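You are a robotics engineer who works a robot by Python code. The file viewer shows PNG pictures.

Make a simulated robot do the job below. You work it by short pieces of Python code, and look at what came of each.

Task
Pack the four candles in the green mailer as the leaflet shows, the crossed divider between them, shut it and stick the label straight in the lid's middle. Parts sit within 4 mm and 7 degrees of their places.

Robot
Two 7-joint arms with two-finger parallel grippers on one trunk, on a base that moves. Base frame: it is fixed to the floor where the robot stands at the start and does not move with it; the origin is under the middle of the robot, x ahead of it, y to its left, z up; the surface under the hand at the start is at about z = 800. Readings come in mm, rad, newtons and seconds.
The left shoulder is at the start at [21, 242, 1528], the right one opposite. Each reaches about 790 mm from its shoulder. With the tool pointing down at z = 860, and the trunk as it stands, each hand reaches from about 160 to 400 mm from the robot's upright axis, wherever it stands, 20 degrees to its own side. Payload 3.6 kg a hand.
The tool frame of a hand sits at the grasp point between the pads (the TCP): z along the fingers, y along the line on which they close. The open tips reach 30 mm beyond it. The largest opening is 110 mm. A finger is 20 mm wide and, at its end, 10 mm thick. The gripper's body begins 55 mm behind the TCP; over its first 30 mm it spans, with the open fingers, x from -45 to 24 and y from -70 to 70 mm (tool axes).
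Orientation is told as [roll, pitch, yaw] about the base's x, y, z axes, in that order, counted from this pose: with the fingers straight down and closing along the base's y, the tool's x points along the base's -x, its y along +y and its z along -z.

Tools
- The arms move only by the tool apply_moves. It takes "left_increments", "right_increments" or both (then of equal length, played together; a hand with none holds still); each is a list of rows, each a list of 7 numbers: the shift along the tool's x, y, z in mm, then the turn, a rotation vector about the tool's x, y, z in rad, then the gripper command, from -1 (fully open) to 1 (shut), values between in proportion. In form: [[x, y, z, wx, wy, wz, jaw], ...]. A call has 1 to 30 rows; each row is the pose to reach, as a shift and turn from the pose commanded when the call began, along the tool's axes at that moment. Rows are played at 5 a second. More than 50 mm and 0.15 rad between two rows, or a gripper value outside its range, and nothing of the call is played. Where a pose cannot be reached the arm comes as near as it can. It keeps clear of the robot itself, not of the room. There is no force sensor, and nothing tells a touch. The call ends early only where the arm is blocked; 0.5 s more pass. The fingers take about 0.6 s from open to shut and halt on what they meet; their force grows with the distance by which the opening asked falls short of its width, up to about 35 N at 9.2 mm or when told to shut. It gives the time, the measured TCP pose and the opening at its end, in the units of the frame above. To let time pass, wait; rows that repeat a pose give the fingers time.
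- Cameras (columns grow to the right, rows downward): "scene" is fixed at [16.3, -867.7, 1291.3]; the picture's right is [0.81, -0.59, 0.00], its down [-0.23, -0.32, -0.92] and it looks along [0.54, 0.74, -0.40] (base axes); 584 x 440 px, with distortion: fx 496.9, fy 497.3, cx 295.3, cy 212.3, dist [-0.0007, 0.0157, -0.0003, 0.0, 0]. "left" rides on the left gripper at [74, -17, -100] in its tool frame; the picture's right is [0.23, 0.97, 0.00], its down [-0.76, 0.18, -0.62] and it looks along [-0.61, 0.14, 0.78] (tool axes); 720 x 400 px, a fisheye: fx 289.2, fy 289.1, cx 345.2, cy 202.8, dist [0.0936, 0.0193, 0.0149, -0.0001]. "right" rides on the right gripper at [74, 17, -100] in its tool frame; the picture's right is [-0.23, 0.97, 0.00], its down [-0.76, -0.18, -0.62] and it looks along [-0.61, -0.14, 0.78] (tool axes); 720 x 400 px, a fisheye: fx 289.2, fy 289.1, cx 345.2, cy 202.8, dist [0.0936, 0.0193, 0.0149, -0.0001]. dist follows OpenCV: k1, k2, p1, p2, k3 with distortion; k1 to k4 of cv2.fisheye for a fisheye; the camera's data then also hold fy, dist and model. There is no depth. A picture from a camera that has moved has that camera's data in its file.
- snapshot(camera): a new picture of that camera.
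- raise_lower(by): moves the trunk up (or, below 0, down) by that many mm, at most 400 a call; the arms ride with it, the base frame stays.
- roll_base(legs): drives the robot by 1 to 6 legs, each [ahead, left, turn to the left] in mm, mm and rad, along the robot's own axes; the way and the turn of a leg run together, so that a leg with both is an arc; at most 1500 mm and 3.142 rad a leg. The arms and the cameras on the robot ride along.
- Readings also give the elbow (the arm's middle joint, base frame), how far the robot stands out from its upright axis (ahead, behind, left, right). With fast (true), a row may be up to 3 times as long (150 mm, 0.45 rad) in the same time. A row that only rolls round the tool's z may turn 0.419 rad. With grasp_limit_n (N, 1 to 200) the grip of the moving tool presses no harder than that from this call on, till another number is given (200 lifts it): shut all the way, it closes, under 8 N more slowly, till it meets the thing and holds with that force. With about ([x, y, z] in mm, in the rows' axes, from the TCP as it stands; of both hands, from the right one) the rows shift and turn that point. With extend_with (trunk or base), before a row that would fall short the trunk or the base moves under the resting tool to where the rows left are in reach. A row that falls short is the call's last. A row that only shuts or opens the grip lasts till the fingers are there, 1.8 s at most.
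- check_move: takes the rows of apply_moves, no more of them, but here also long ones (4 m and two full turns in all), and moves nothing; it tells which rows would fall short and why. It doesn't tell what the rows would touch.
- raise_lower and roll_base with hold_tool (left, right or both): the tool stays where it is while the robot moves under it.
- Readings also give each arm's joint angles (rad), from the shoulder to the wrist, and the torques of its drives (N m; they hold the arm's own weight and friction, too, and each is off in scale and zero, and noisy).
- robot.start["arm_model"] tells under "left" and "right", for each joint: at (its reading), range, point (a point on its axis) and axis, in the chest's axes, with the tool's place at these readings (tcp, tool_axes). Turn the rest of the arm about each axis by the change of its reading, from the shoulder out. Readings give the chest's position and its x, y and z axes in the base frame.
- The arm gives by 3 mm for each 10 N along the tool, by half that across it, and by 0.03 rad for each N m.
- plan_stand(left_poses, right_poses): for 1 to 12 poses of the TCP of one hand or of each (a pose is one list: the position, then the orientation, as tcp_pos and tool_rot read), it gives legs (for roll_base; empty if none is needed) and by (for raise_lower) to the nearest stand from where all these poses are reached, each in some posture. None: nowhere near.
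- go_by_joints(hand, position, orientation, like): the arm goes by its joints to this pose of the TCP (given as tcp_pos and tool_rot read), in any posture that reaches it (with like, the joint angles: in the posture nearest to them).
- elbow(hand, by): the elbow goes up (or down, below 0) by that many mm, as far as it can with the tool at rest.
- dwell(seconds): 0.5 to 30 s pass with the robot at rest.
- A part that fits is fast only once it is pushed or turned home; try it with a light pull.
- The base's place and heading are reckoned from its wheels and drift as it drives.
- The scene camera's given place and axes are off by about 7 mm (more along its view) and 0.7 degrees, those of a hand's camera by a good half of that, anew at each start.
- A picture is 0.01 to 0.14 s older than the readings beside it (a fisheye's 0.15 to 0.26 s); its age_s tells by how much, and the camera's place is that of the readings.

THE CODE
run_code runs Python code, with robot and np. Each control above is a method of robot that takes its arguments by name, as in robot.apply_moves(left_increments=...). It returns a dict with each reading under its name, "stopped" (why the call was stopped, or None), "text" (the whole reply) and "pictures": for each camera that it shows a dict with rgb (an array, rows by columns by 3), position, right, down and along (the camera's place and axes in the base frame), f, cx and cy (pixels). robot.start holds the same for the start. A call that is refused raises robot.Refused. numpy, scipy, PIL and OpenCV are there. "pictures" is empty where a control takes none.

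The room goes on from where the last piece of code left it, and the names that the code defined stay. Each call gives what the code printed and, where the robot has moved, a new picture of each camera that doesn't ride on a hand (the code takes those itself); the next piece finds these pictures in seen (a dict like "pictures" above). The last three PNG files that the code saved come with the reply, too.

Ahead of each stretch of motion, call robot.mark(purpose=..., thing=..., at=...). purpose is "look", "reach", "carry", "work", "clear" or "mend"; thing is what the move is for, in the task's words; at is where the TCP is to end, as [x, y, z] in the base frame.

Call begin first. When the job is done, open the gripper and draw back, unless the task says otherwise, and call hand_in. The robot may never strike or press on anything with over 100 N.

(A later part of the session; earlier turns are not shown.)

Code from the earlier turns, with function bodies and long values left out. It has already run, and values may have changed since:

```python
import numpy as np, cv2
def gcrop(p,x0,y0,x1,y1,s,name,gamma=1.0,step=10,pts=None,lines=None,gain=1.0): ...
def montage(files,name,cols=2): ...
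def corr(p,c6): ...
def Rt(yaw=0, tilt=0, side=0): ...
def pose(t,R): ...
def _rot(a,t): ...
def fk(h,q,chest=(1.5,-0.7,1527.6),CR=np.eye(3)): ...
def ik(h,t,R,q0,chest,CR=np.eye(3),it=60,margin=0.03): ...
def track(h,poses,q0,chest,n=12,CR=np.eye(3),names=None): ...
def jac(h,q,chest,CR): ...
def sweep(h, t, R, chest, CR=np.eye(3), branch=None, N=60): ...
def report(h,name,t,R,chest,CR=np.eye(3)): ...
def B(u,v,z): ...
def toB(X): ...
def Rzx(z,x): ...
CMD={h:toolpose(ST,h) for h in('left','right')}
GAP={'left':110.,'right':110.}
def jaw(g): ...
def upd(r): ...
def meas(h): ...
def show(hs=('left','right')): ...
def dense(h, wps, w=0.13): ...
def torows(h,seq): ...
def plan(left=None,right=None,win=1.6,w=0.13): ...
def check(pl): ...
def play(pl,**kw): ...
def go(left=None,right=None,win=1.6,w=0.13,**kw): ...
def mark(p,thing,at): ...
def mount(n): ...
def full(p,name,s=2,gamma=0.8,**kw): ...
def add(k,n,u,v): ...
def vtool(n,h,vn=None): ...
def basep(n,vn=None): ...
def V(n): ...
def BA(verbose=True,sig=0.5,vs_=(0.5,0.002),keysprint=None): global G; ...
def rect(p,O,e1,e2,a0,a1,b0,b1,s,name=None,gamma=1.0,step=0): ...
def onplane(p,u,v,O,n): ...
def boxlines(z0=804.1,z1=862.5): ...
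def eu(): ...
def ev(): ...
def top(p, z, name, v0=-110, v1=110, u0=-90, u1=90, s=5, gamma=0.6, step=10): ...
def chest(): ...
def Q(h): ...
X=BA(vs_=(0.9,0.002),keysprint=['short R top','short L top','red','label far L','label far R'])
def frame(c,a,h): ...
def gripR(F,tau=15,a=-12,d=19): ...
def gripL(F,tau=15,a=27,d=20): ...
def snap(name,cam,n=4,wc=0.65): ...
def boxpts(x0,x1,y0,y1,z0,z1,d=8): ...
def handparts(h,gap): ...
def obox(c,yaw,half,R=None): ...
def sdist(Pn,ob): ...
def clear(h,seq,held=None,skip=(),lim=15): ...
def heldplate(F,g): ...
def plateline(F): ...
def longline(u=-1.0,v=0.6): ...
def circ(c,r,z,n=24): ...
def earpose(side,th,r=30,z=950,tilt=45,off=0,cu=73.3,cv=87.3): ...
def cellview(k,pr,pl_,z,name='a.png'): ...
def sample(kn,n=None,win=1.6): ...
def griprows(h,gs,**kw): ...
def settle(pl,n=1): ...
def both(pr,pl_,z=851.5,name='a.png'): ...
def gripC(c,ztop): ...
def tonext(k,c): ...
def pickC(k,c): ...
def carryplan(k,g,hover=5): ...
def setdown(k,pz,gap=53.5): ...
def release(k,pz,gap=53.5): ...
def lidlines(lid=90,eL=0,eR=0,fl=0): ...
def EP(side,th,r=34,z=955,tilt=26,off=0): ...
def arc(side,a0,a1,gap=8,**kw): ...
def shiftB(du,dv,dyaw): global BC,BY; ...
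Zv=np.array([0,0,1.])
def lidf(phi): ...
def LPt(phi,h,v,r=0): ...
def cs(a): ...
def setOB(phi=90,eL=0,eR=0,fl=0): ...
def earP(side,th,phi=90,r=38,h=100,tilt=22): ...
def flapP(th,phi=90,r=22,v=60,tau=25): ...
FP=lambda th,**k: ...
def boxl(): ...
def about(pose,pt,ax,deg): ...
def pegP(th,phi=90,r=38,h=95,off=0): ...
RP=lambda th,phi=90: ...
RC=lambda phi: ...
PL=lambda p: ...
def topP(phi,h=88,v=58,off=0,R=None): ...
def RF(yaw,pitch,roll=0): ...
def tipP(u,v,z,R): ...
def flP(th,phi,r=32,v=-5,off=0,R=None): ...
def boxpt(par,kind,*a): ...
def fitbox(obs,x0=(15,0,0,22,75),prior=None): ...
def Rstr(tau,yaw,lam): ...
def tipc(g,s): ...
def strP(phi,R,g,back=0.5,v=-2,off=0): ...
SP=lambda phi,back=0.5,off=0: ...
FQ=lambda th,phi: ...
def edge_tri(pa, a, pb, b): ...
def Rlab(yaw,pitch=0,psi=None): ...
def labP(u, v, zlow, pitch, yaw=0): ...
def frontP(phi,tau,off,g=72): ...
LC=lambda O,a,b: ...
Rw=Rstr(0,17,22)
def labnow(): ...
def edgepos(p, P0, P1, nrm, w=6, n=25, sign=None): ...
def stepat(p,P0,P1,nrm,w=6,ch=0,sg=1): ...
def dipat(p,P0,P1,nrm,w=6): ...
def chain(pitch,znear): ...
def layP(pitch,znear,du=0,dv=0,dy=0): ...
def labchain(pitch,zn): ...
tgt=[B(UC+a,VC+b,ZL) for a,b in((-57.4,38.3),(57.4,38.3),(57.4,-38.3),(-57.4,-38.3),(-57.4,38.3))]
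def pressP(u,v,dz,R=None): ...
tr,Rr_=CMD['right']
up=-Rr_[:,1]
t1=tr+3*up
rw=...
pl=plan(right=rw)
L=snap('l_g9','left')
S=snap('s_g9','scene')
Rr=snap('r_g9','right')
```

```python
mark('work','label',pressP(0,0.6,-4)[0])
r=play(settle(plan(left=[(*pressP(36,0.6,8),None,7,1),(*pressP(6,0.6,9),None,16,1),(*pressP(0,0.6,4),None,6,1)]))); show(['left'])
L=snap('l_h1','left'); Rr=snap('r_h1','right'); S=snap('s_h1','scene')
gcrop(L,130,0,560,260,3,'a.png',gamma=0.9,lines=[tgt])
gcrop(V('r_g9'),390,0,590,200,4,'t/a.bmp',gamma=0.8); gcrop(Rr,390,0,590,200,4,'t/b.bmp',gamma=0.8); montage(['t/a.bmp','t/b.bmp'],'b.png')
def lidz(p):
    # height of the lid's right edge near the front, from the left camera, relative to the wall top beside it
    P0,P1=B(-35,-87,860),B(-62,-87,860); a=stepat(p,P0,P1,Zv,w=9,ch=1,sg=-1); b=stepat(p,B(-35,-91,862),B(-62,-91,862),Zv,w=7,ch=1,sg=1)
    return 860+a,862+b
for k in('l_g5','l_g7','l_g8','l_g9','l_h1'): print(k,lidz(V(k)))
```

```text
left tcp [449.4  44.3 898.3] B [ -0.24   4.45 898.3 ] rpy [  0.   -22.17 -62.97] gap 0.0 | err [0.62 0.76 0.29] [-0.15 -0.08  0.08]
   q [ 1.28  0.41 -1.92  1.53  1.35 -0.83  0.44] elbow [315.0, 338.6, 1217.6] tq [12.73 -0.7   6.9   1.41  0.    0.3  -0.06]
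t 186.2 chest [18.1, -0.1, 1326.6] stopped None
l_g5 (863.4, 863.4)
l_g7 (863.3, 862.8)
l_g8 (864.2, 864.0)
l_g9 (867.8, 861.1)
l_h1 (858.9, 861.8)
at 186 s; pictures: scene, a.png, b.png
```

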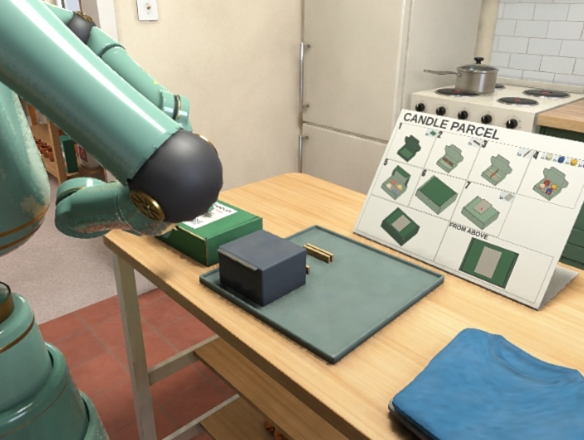

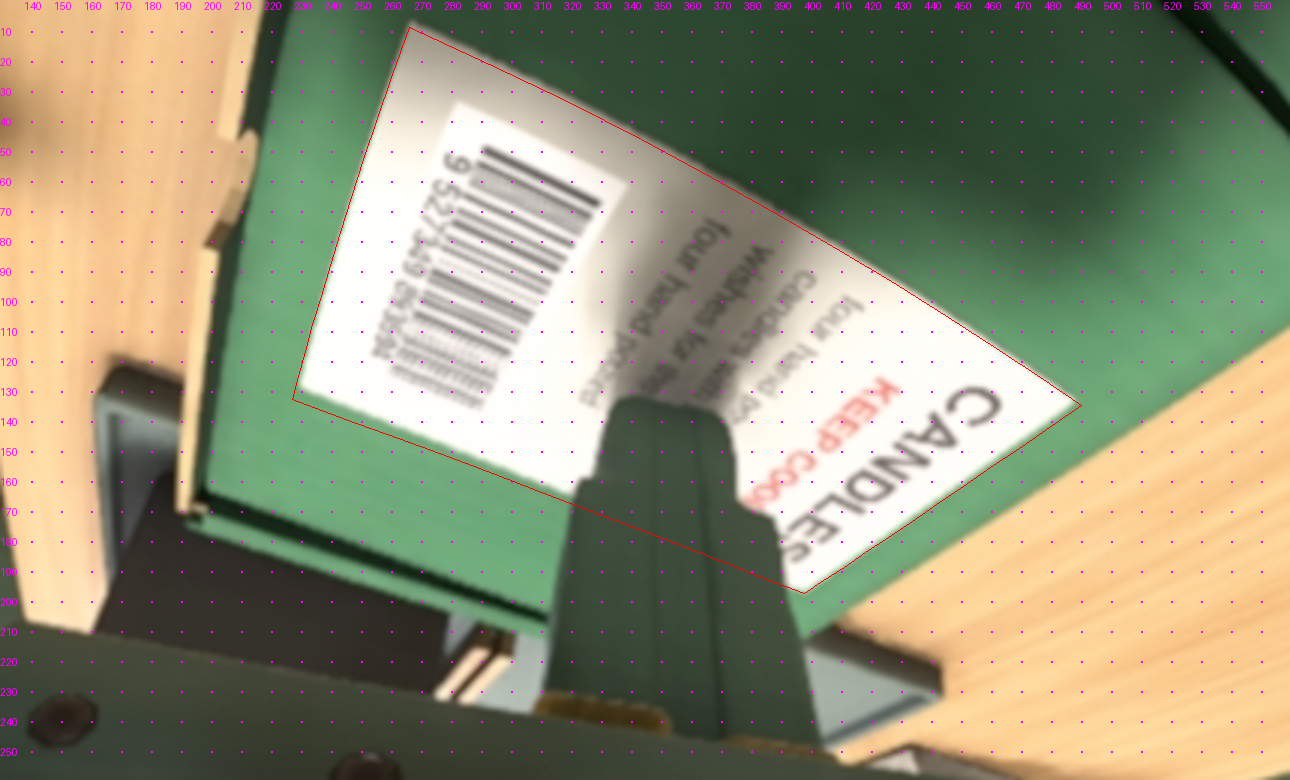

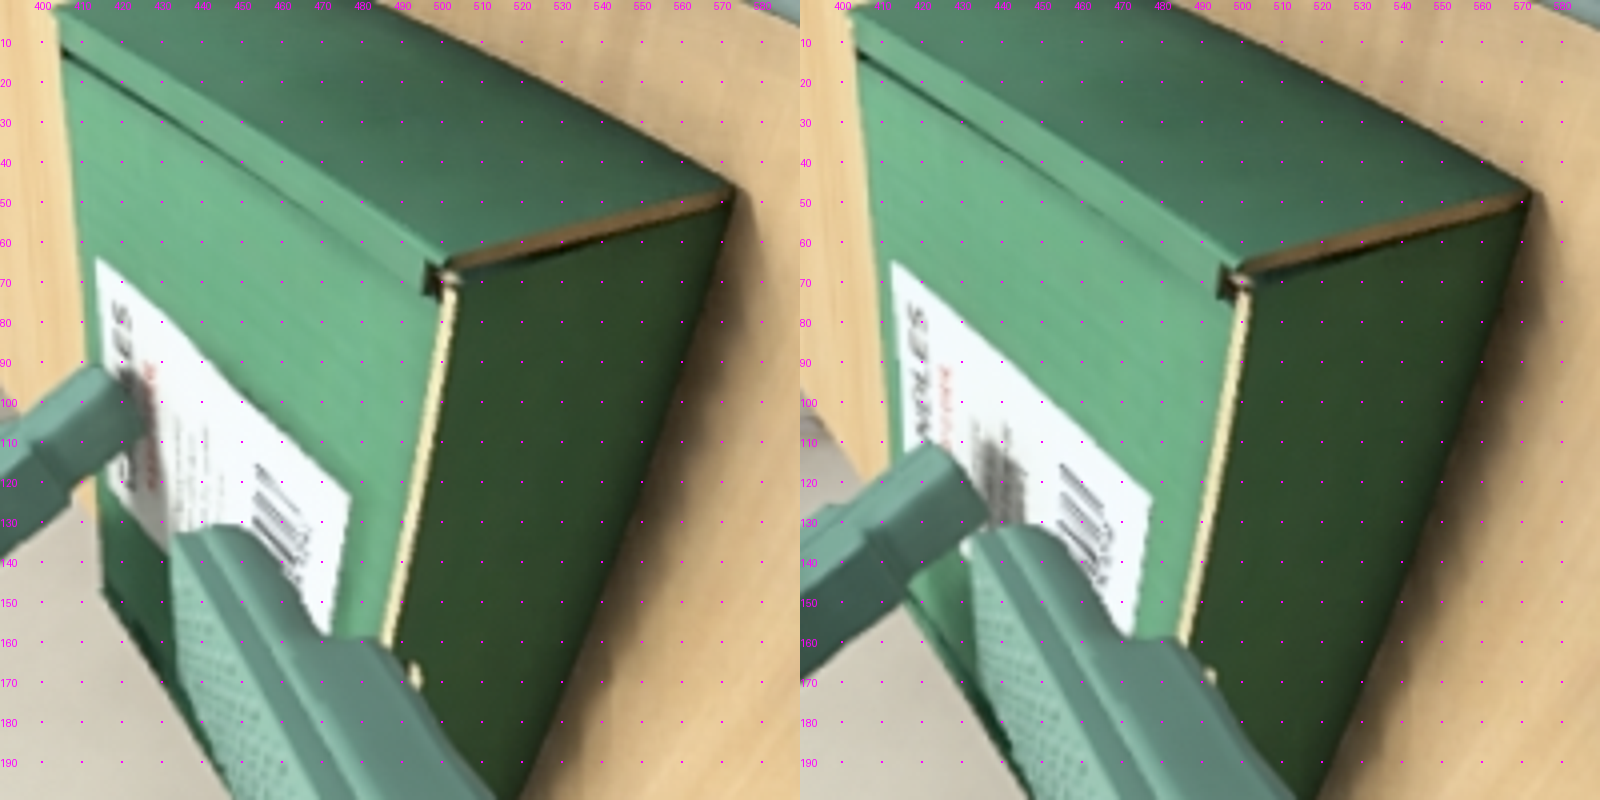

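```python
r=play(settle(plan(left=[(*pressP(0,0.6,-4.2),None,4,1)]))); show(['left'])
L=snap('l_h2','left'); Rr=snap('r_h2','right')
gcrop(V('l_h1'),170,120,270,220,8,'t/a.bmp',gamma=0.8); gcrop(L,170,120,270,220,8,'t/b.bmp',gamma=0.8); montage(['t/a.bmp','t/b.bmp'],'a.png')
gcrop(V('r_h1'),440,40,530,170,8,'t/a.bmp',gamma=0.8); gcrop(Rr,440,40,530,170,8,'t/b.bmp',gamma=0.8); montage(['t/a.bmp','t/b.bmp'],'b.png')
def lidz(p):
    s,pr=edgepos(p,B(-35,-87,860),B(-62,-87,860),Zv,w=10); g=pr[:,1]; hi=g[:15].mean(); i0=np.argmin(g[:150]); th=(hi+g[i0])/2
    a=s[:i0][g[:i0]>th].max(); b=s[i0:][g[i0:]>th].min(); return round(860+a,1),round(860+b,1),round(b-a,1)
for k in('l_g5','l_g7','l_g8','l_g9','l_h1','l_h2'): print(k,lidz(V(k)))
```

```text
left tcp [448.9  43.1 894.1] B [ -0.94   3.35 894.1 ] rpy [  0.11 -22.29 -63.14] gap 0.0 | err [ 0.12 -0.44  4.29] [-0.21 -0.23 -0.05]
   q [ 1.26  0.4  -1.92  1.51  1.35 -0.82  0.43] elbow [314.0, 339.2, 1214.3] tq [11.23 -0.58  5.45  1.83  0.05  0.38  0.05]
t 187.3 chest [17.6, 0.2, 1326.7] stopped None
l_g5 (np.float64(863.1), np.float64(866.4), np.float64(3.3))
l_g7 (np.float64(863.0), np.float64(865.6), np.float64(2.6))
l_g8 (np.float64(864.0), np.float64(866.5), np.float64(2.5))
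l_g9 (np.float64(857.9), np.float64(863.3), np.float64(5.4))
l_h1 (np.float64(858.7), np.float64(864.2), np.float64(5.5))
l_h2 (np.float64(861.3), np.float64(866.6), np.float64(5.3))
at 187 s; pictures: scene, a.png, b.png
```

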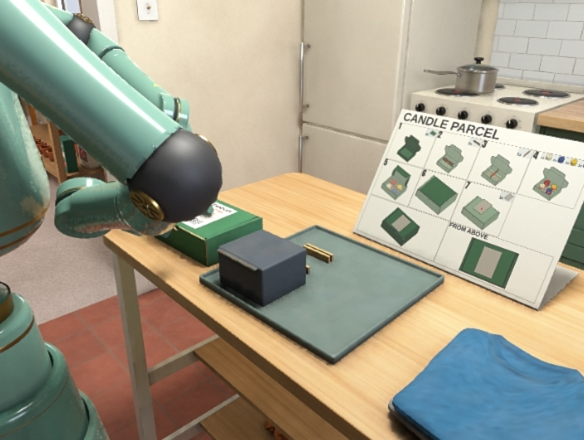

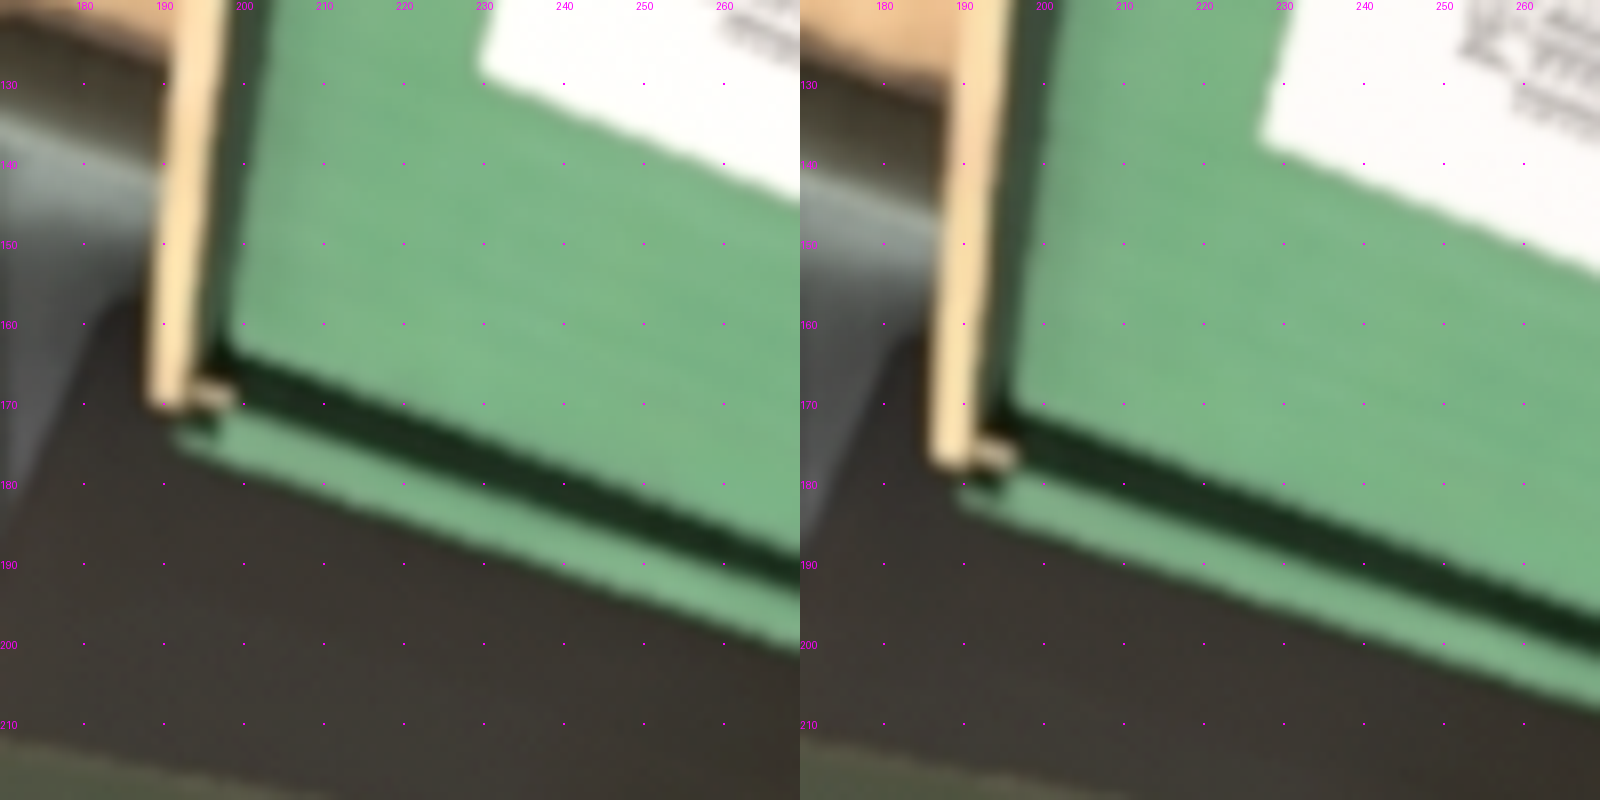

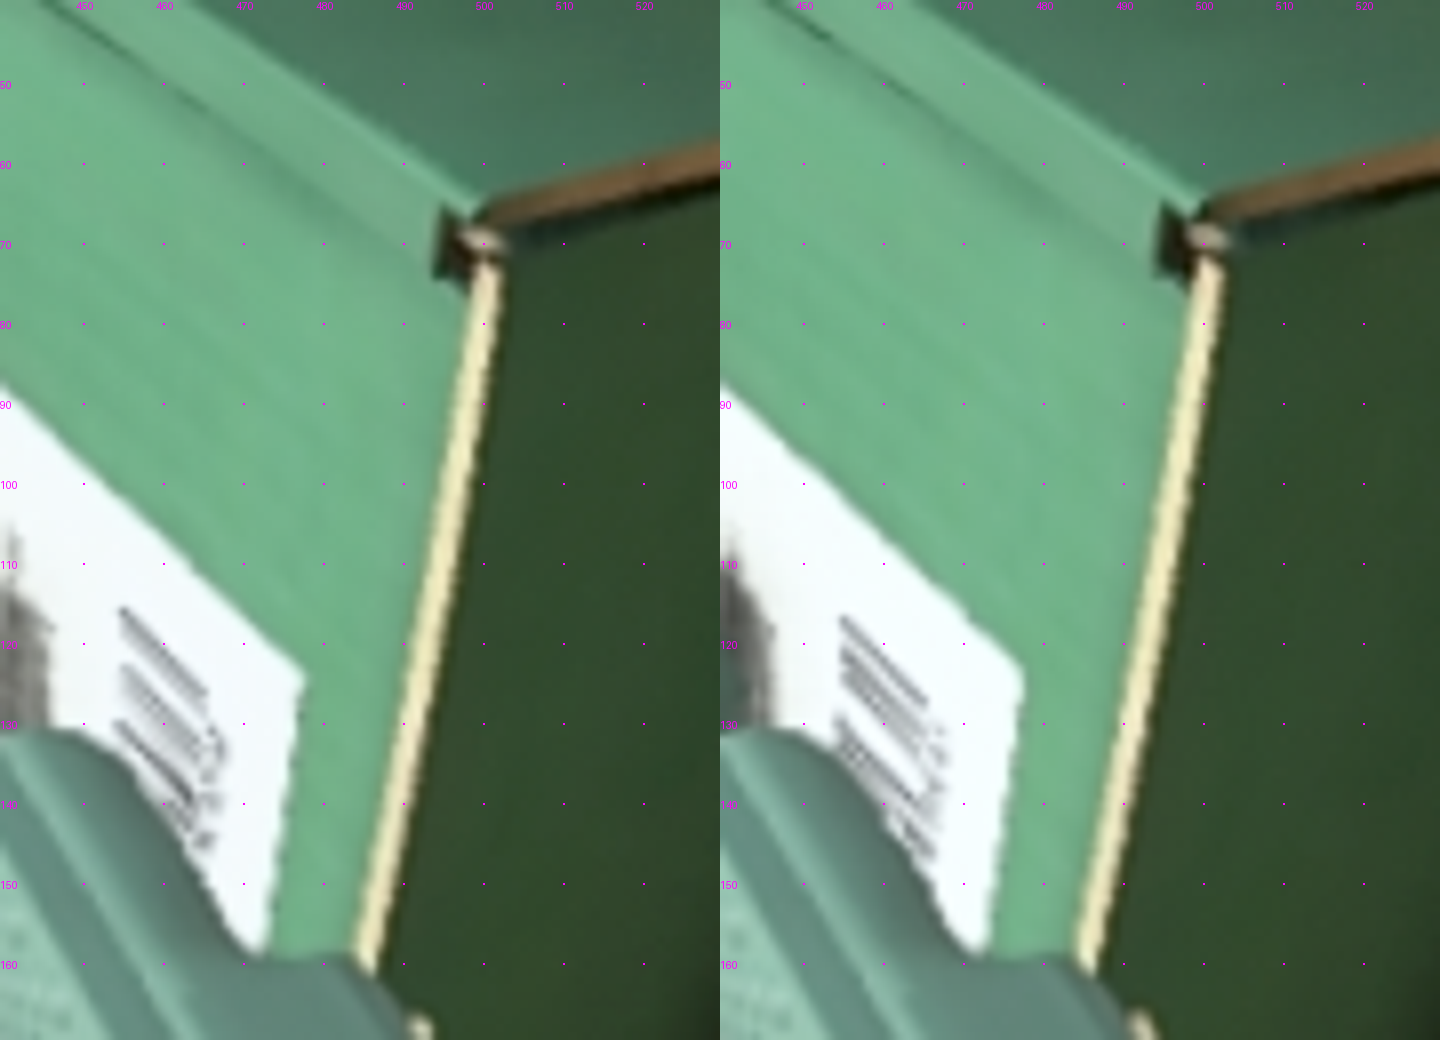

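```python
r=play(plan(left=[(*pressP(0,0.6,-6.2),None,2,1)])); show(['left'])
mark('work','label',pressP(-38,0.6,-7)[0])
r=play(settle(plan(left=[(*pressP(-1,0.6,7),None,8,1),(*pressP(-33,0.6,8),None,16,1),(*pressP(-38,0.6,2),None,6,1),(*pressP(-38,0.6,-7),None,4,1)]))); show(['left'])
L=snap('l_h3','left'); Rr=snap('r_h3','right')
print(lidz(L))
gcrop(L,200,0,620,260,3,'a.png',gamma=0.9)
gcrop(Rr,390,0,590,200,5,'b.png',gamma=0.8)
```

```text
!! time: 188.0
left_tcp_pos: [448.9, 43.1, 894.1]
left_tool_rot: [0.003, -0.389, -1.101]
left_finger_gap: 0.0
left_joint angles: [1.262, 0.4, -1.92, 1.513, 1.346, -0.82, 0.435]
left_joint torques: [9.64, -0.55, 4.3, 1.4, 0.03, 0.24, 0.02]
left_elbow: [313.4, 338.3, 1214.5]
right_tcp_pos: [337.7, -78.9, 973.2]
right_tool_rot: [-1.368, -0.049, 2.008]
right_finger_gap: 80.0
right_joint angles: [0.792, 0.696, -1.976, 2.096, -0.552, -1.489, 0.764]
right_joint torques: [7.9, 1.48, 4.09, 5.13, -0.85, -0.64, -0.11]
right_elbow: [203.1, -423.6, 1130.8]
left joints allow a turn about the tool's z of: [3.665, -2.618]
trunk travel left (down, up): [-441.0, 322.0]
robot x, y, heading: [-2.7, 0.3, 0.002]
stands out: [500.0, 275.0, 412.0, 492.0]
chest position: [18.4, 1.0, 1327.1]
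chest axes: [[0.9987, 0.0001, -0.0506], [-0.0001, 1.0, -0.0002], [0.0506, 0.0002, 0.9987]]
left tcp [448.9  43.1 894.1] B [ -0.94   3.35 894.1 ] rpy [  0.17 -22.29 -63.08] gap 0.0 | err [0. 0. 0.] [0. 0. 0.]
   q [ 1.26  0.4  -1.92  1.51  1.35 -0.82  0.43] elbow [313.4, 338.3, 1214.5] tq [ 9.64 -0.55  4.3   1.4   0.03  0.24  0.02]
t 188.0 chest [18.4, 1.0, 1327.1] stopped None
left tcp [412.3  38.8 892.6] B [-37.73   5.44 892.6 ] rpy [  0.46 -22.23 -63.08] gap 0.0 | err [0.94 1.83 5.59] [-0.01 -0.48  0.14]
   q [ 1.23  0.43 -1.92  1.65  1.2  -0.88  0.62] elbow [309.9, 346.5, 1206.8] tq [ 2.97 -0.48 -0.68  1.56  0.82 -0.22  0.08]
t 190.1 chest [17.9, 1.1, 1327.2] stopped None
(np.float64(860.6), np.float64(865.9), np.float64(5.3))
at 190 s; pictures: scene, a.png, b.png
```

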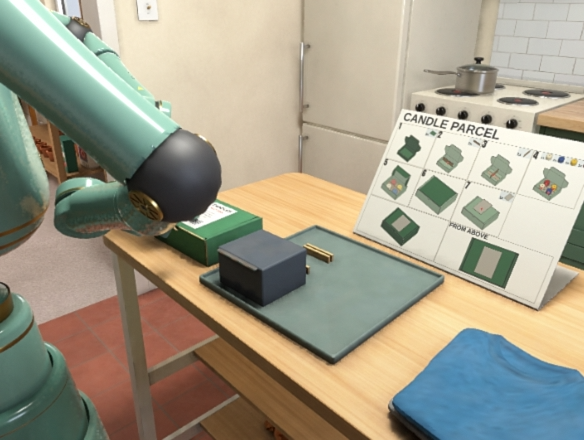

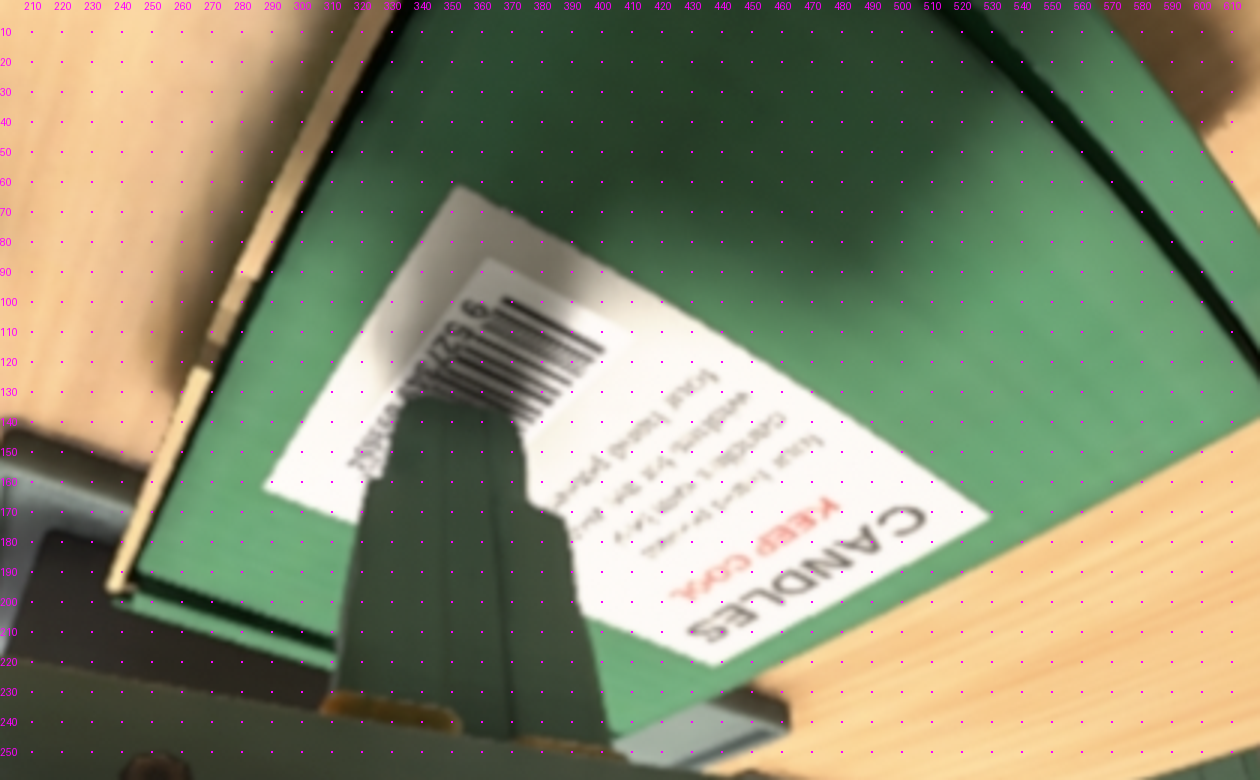

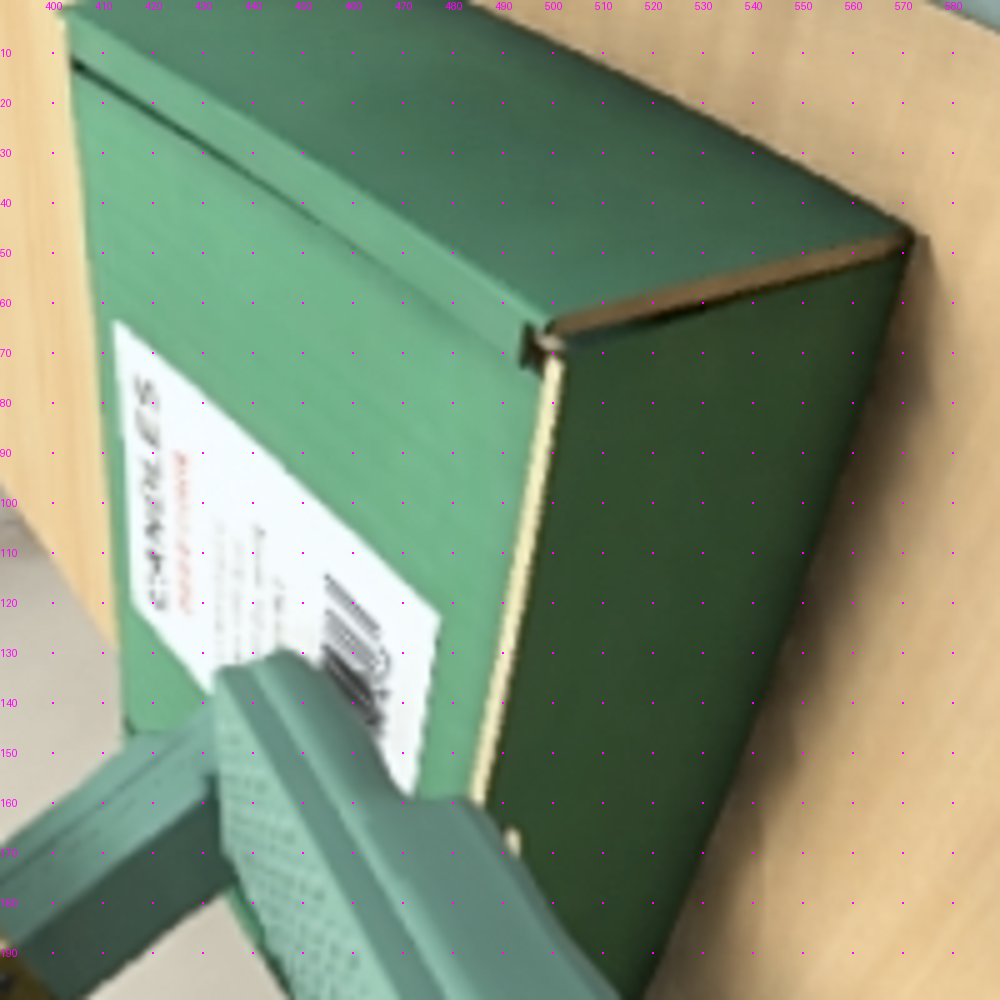

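```python
Pe=tipP(-10,95,985,Rw)
mark('clear','label',Pe[0])
pl=plan(left=[(*pressP(-38,2,18),0,11,1),(*Pe,80,28,1)]); check(pl)
r=play(settle(pl)); show()
L=snap('l_end','left'); Rr=snap('r_end','right'); S=snap('s_end','scene')
full(L,'a.png',s=2,gamma=0.9,step=0)
Oc=B(0,0,861.6); e2=-(eu()+0.025*Zv)
rect(L,Oc,-ev(),e2,-110,110,-85,85,5,'b.png',0.9,10)
gcrop(Rr,390,0,590,230,4,'c.png',gamma=0.8,step=0)
```

```text
10 rows: every row is in reach
left tcp [ 420.9  141.3 1008.7] B [ -11.55  104.91 1008.7 ] rpy [ -0.4  -21.83 -63.03] gap 79.7 | err [ 1.85 -0.52 -4.12] [-0.02  0.41 -0.13]
   q [ 1.53  0.81 -1.93  1.98  1.53 -0.97  0.41] elbow [275.0, 447.1, 1293.7] tq [11.92  0.44  7.06  1.32 -0.04  0.34 -0.04]
right tcp [336.8 -79.2 973.4] B [-132.49  -97.74  973.4 ] rpy [-78.32  -2.92 115.11] gap 80.0 | err [ 0.17 -1.64 -0.78] [-0.18 -0.    0.12]
   q [ 0.79  0.7  -1.98  2.1  -0.55 -1.49  0.76] elbow [201.7, -423.3, 1128.8] tq [ 7.54  1.12  3.74  5.79 -0.84 -0.65 -0.02]
t 192.6 chest [19.4, -0.1, 1325.2] stopped None
at 193 s; pictures: scene, a.png, b.png, c.png
```

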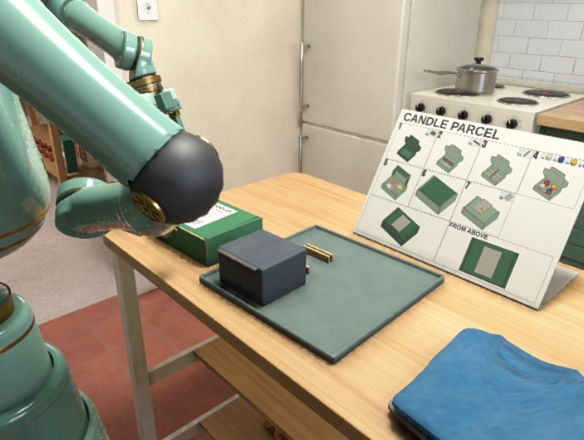

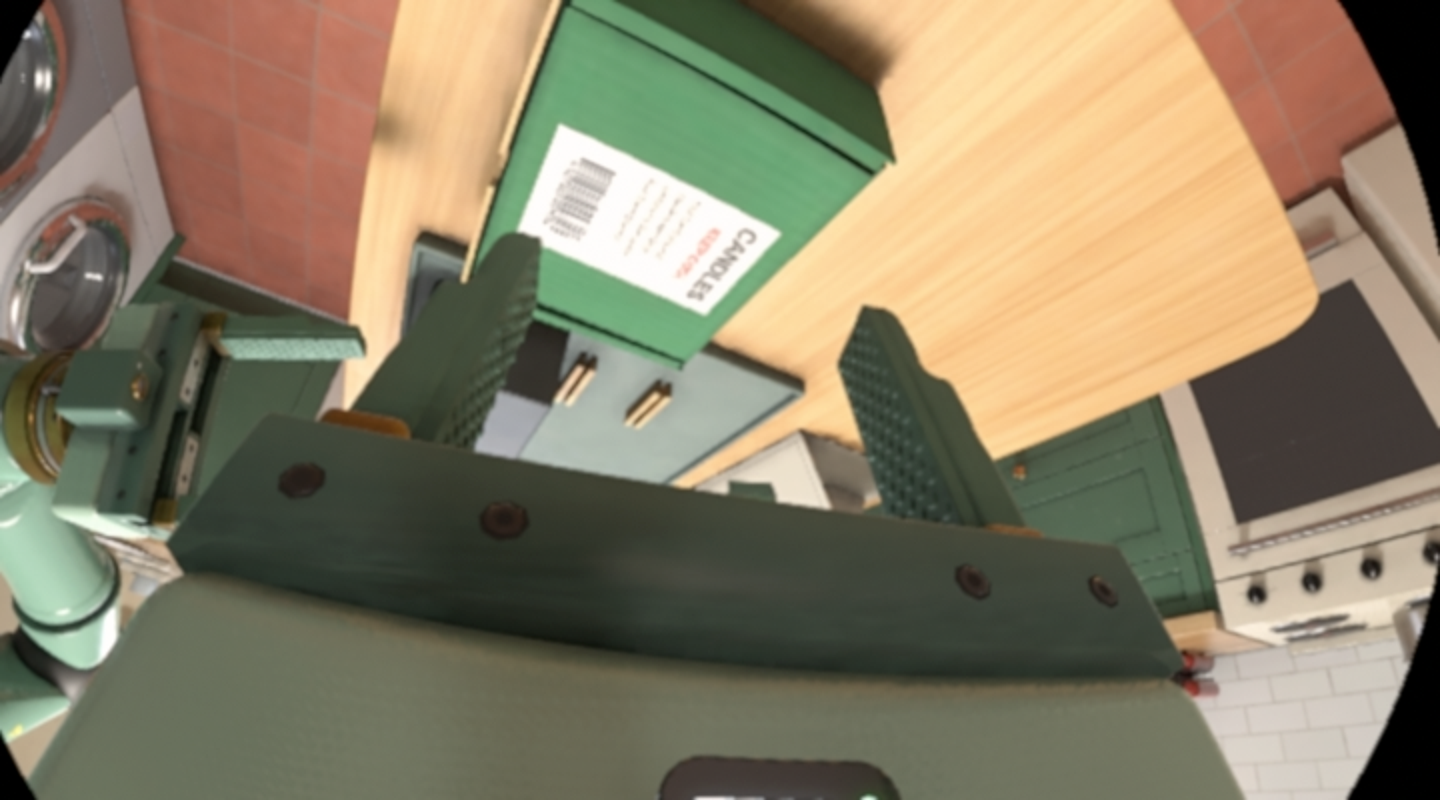

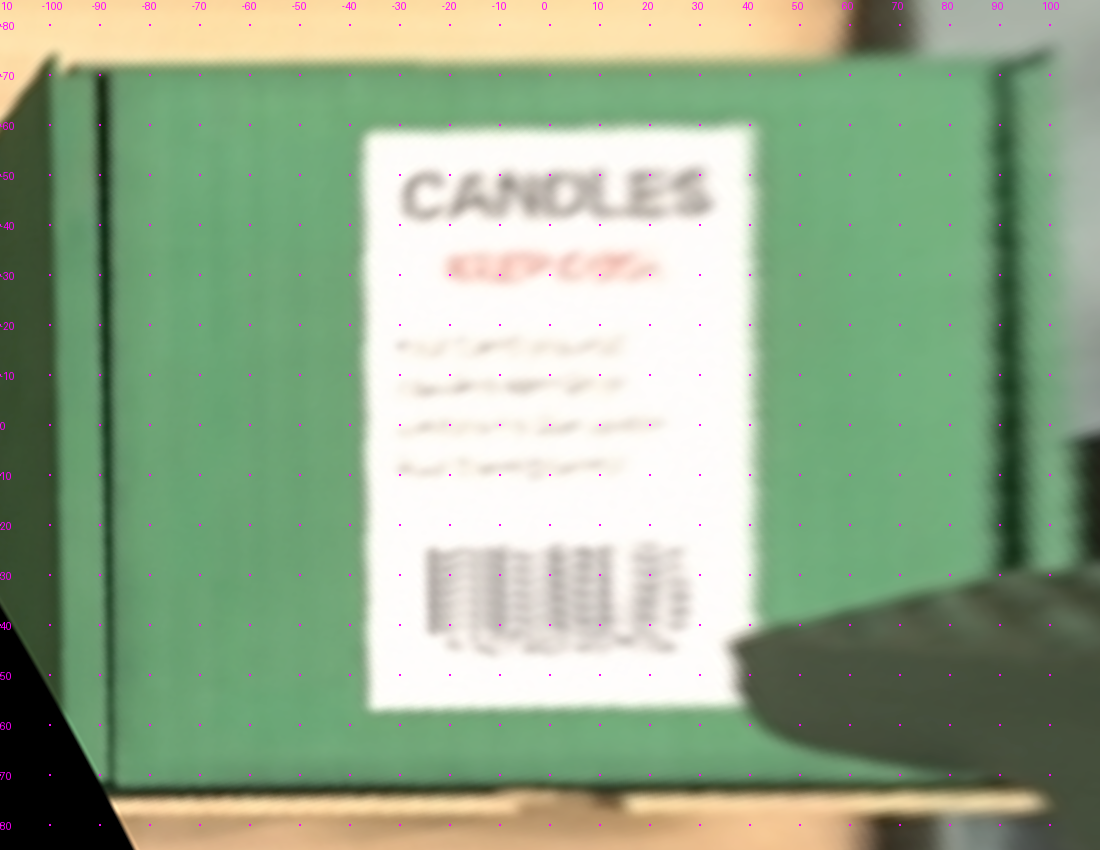

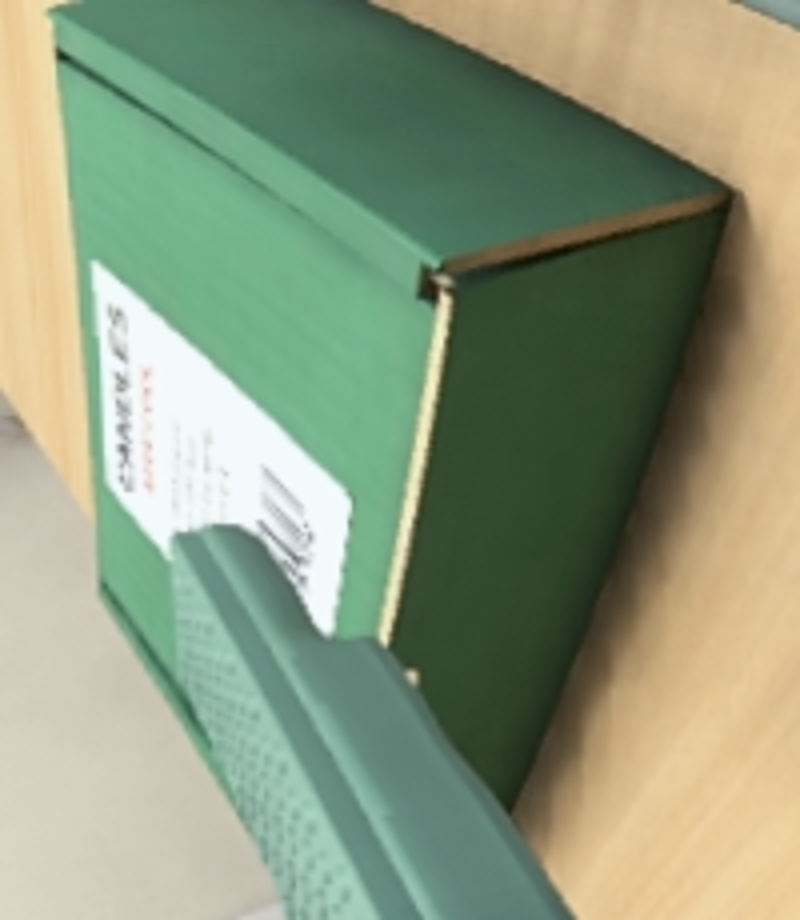

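```python
r=robot.dwell(seconds=8); upd(r)
L2=snap('l_end2','left'); R2_=snap('r_end2','right'); S2=snap('s_end2','scene')
gcrop(L,220,0,460,200,4,'t/a.bmp',gamma=0.9,step=0); gcrop(L2,220,0,460,200,4,'t/b.bmp',gamma=0.9,step=0); montage(['t/a.bmp','t/b.bmp'],'a.png')
gcrop(Rr,395,0,580,200,4,'t/a.bmp',gamma=0.8,step=0); gcrop(R2_,395,0,580,200,4,'t/b.bmp',gamma=0.8,step=0); montage(['t/a.bmp','t/b.bmp'],'b.png')
gcrop(V('S0'),100,130,584,440,2,'t/a.bmp',step=0); gcrop(S2,100,130,584,440,2,'t/b.bmp',step=0); montage(['t/a.bmp','t/b.bmp'],'c.png')
print('box moved',np.round(B(-1.7,0.6,0)[:2]-(X['box FR top']+X['box BL top'])[:2]/2,1))
```

```text
box moved [16.8 -9. ]
at 201 s; pictures: scene, a.png, b.png, c.png
```

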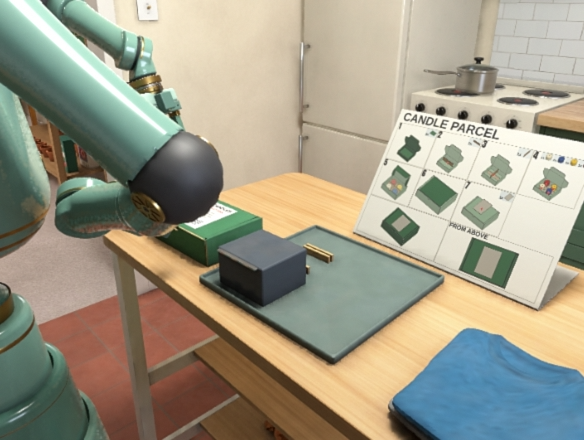

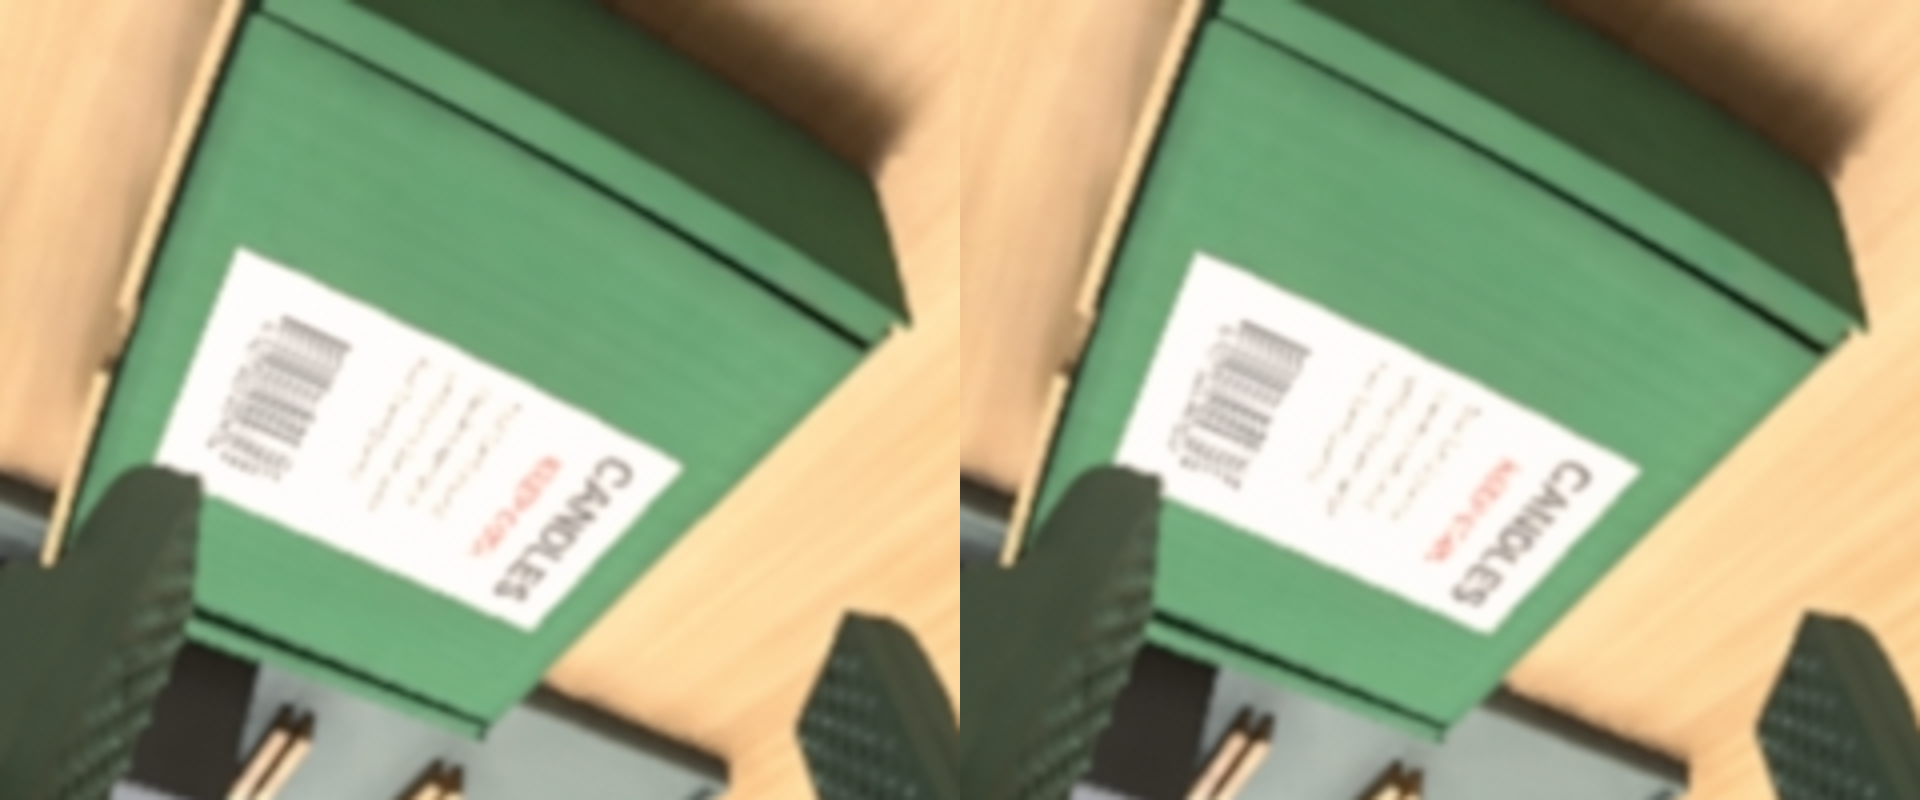

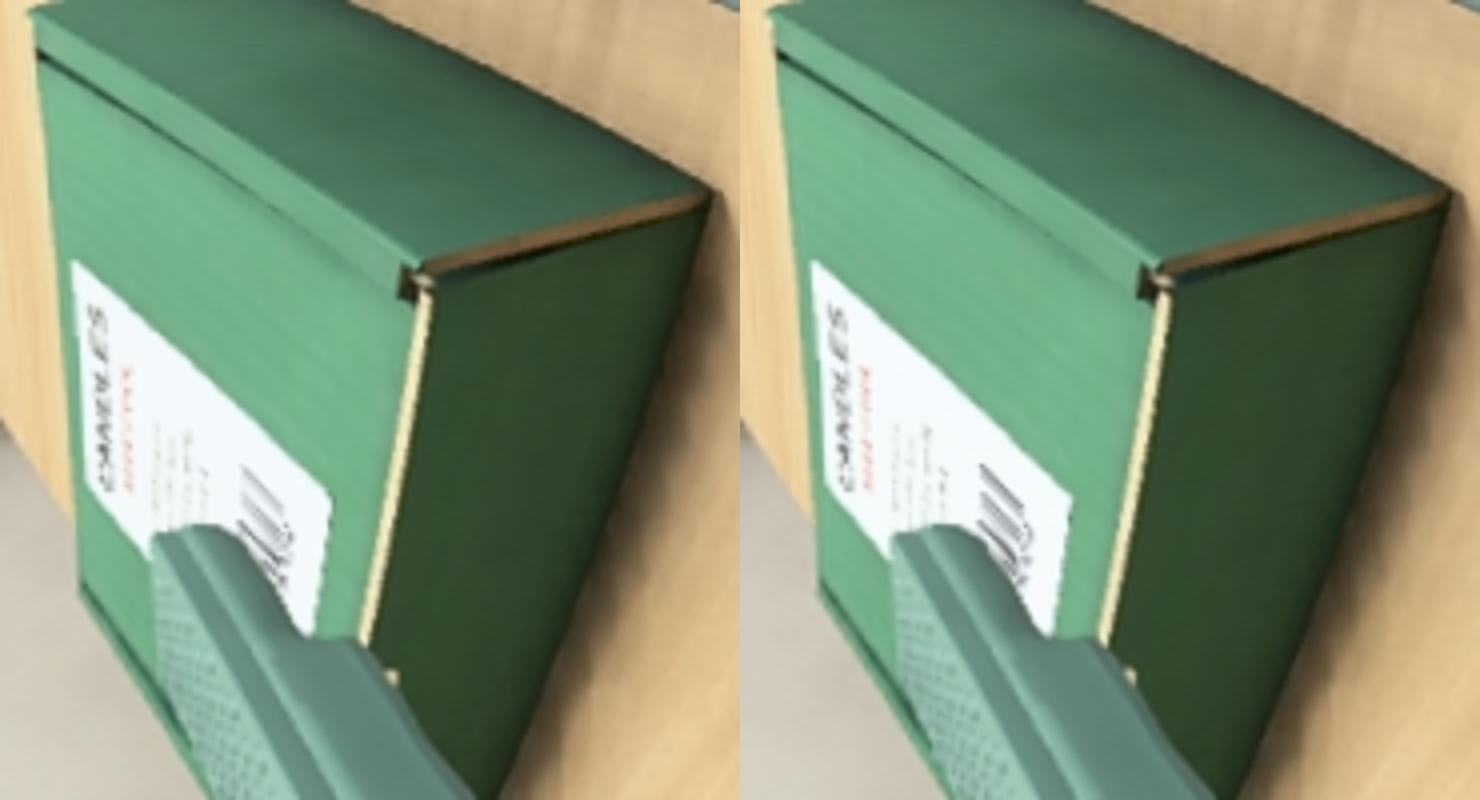

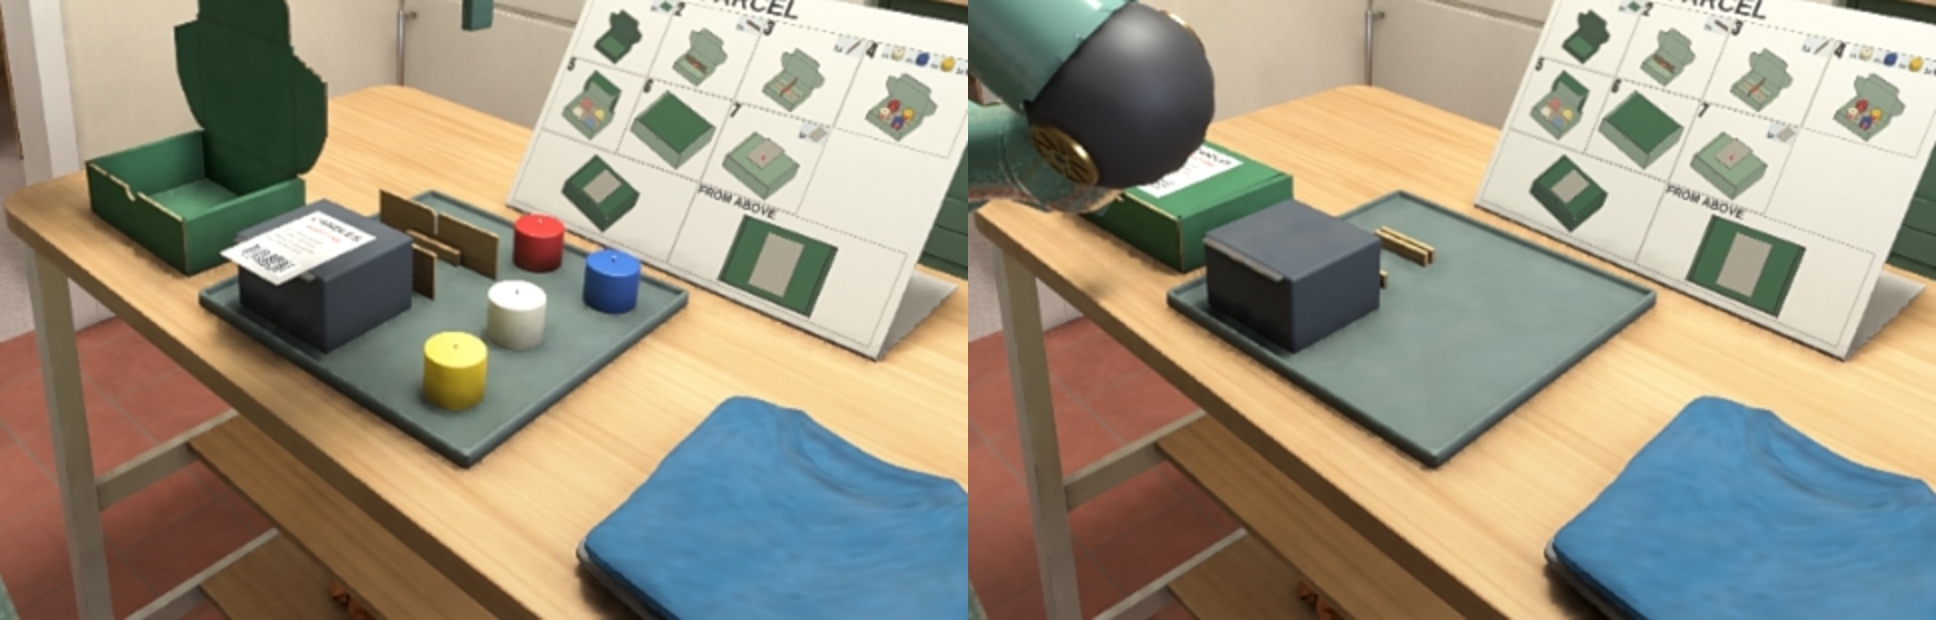

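Request:
hand_in()

```text
Handed in.
```

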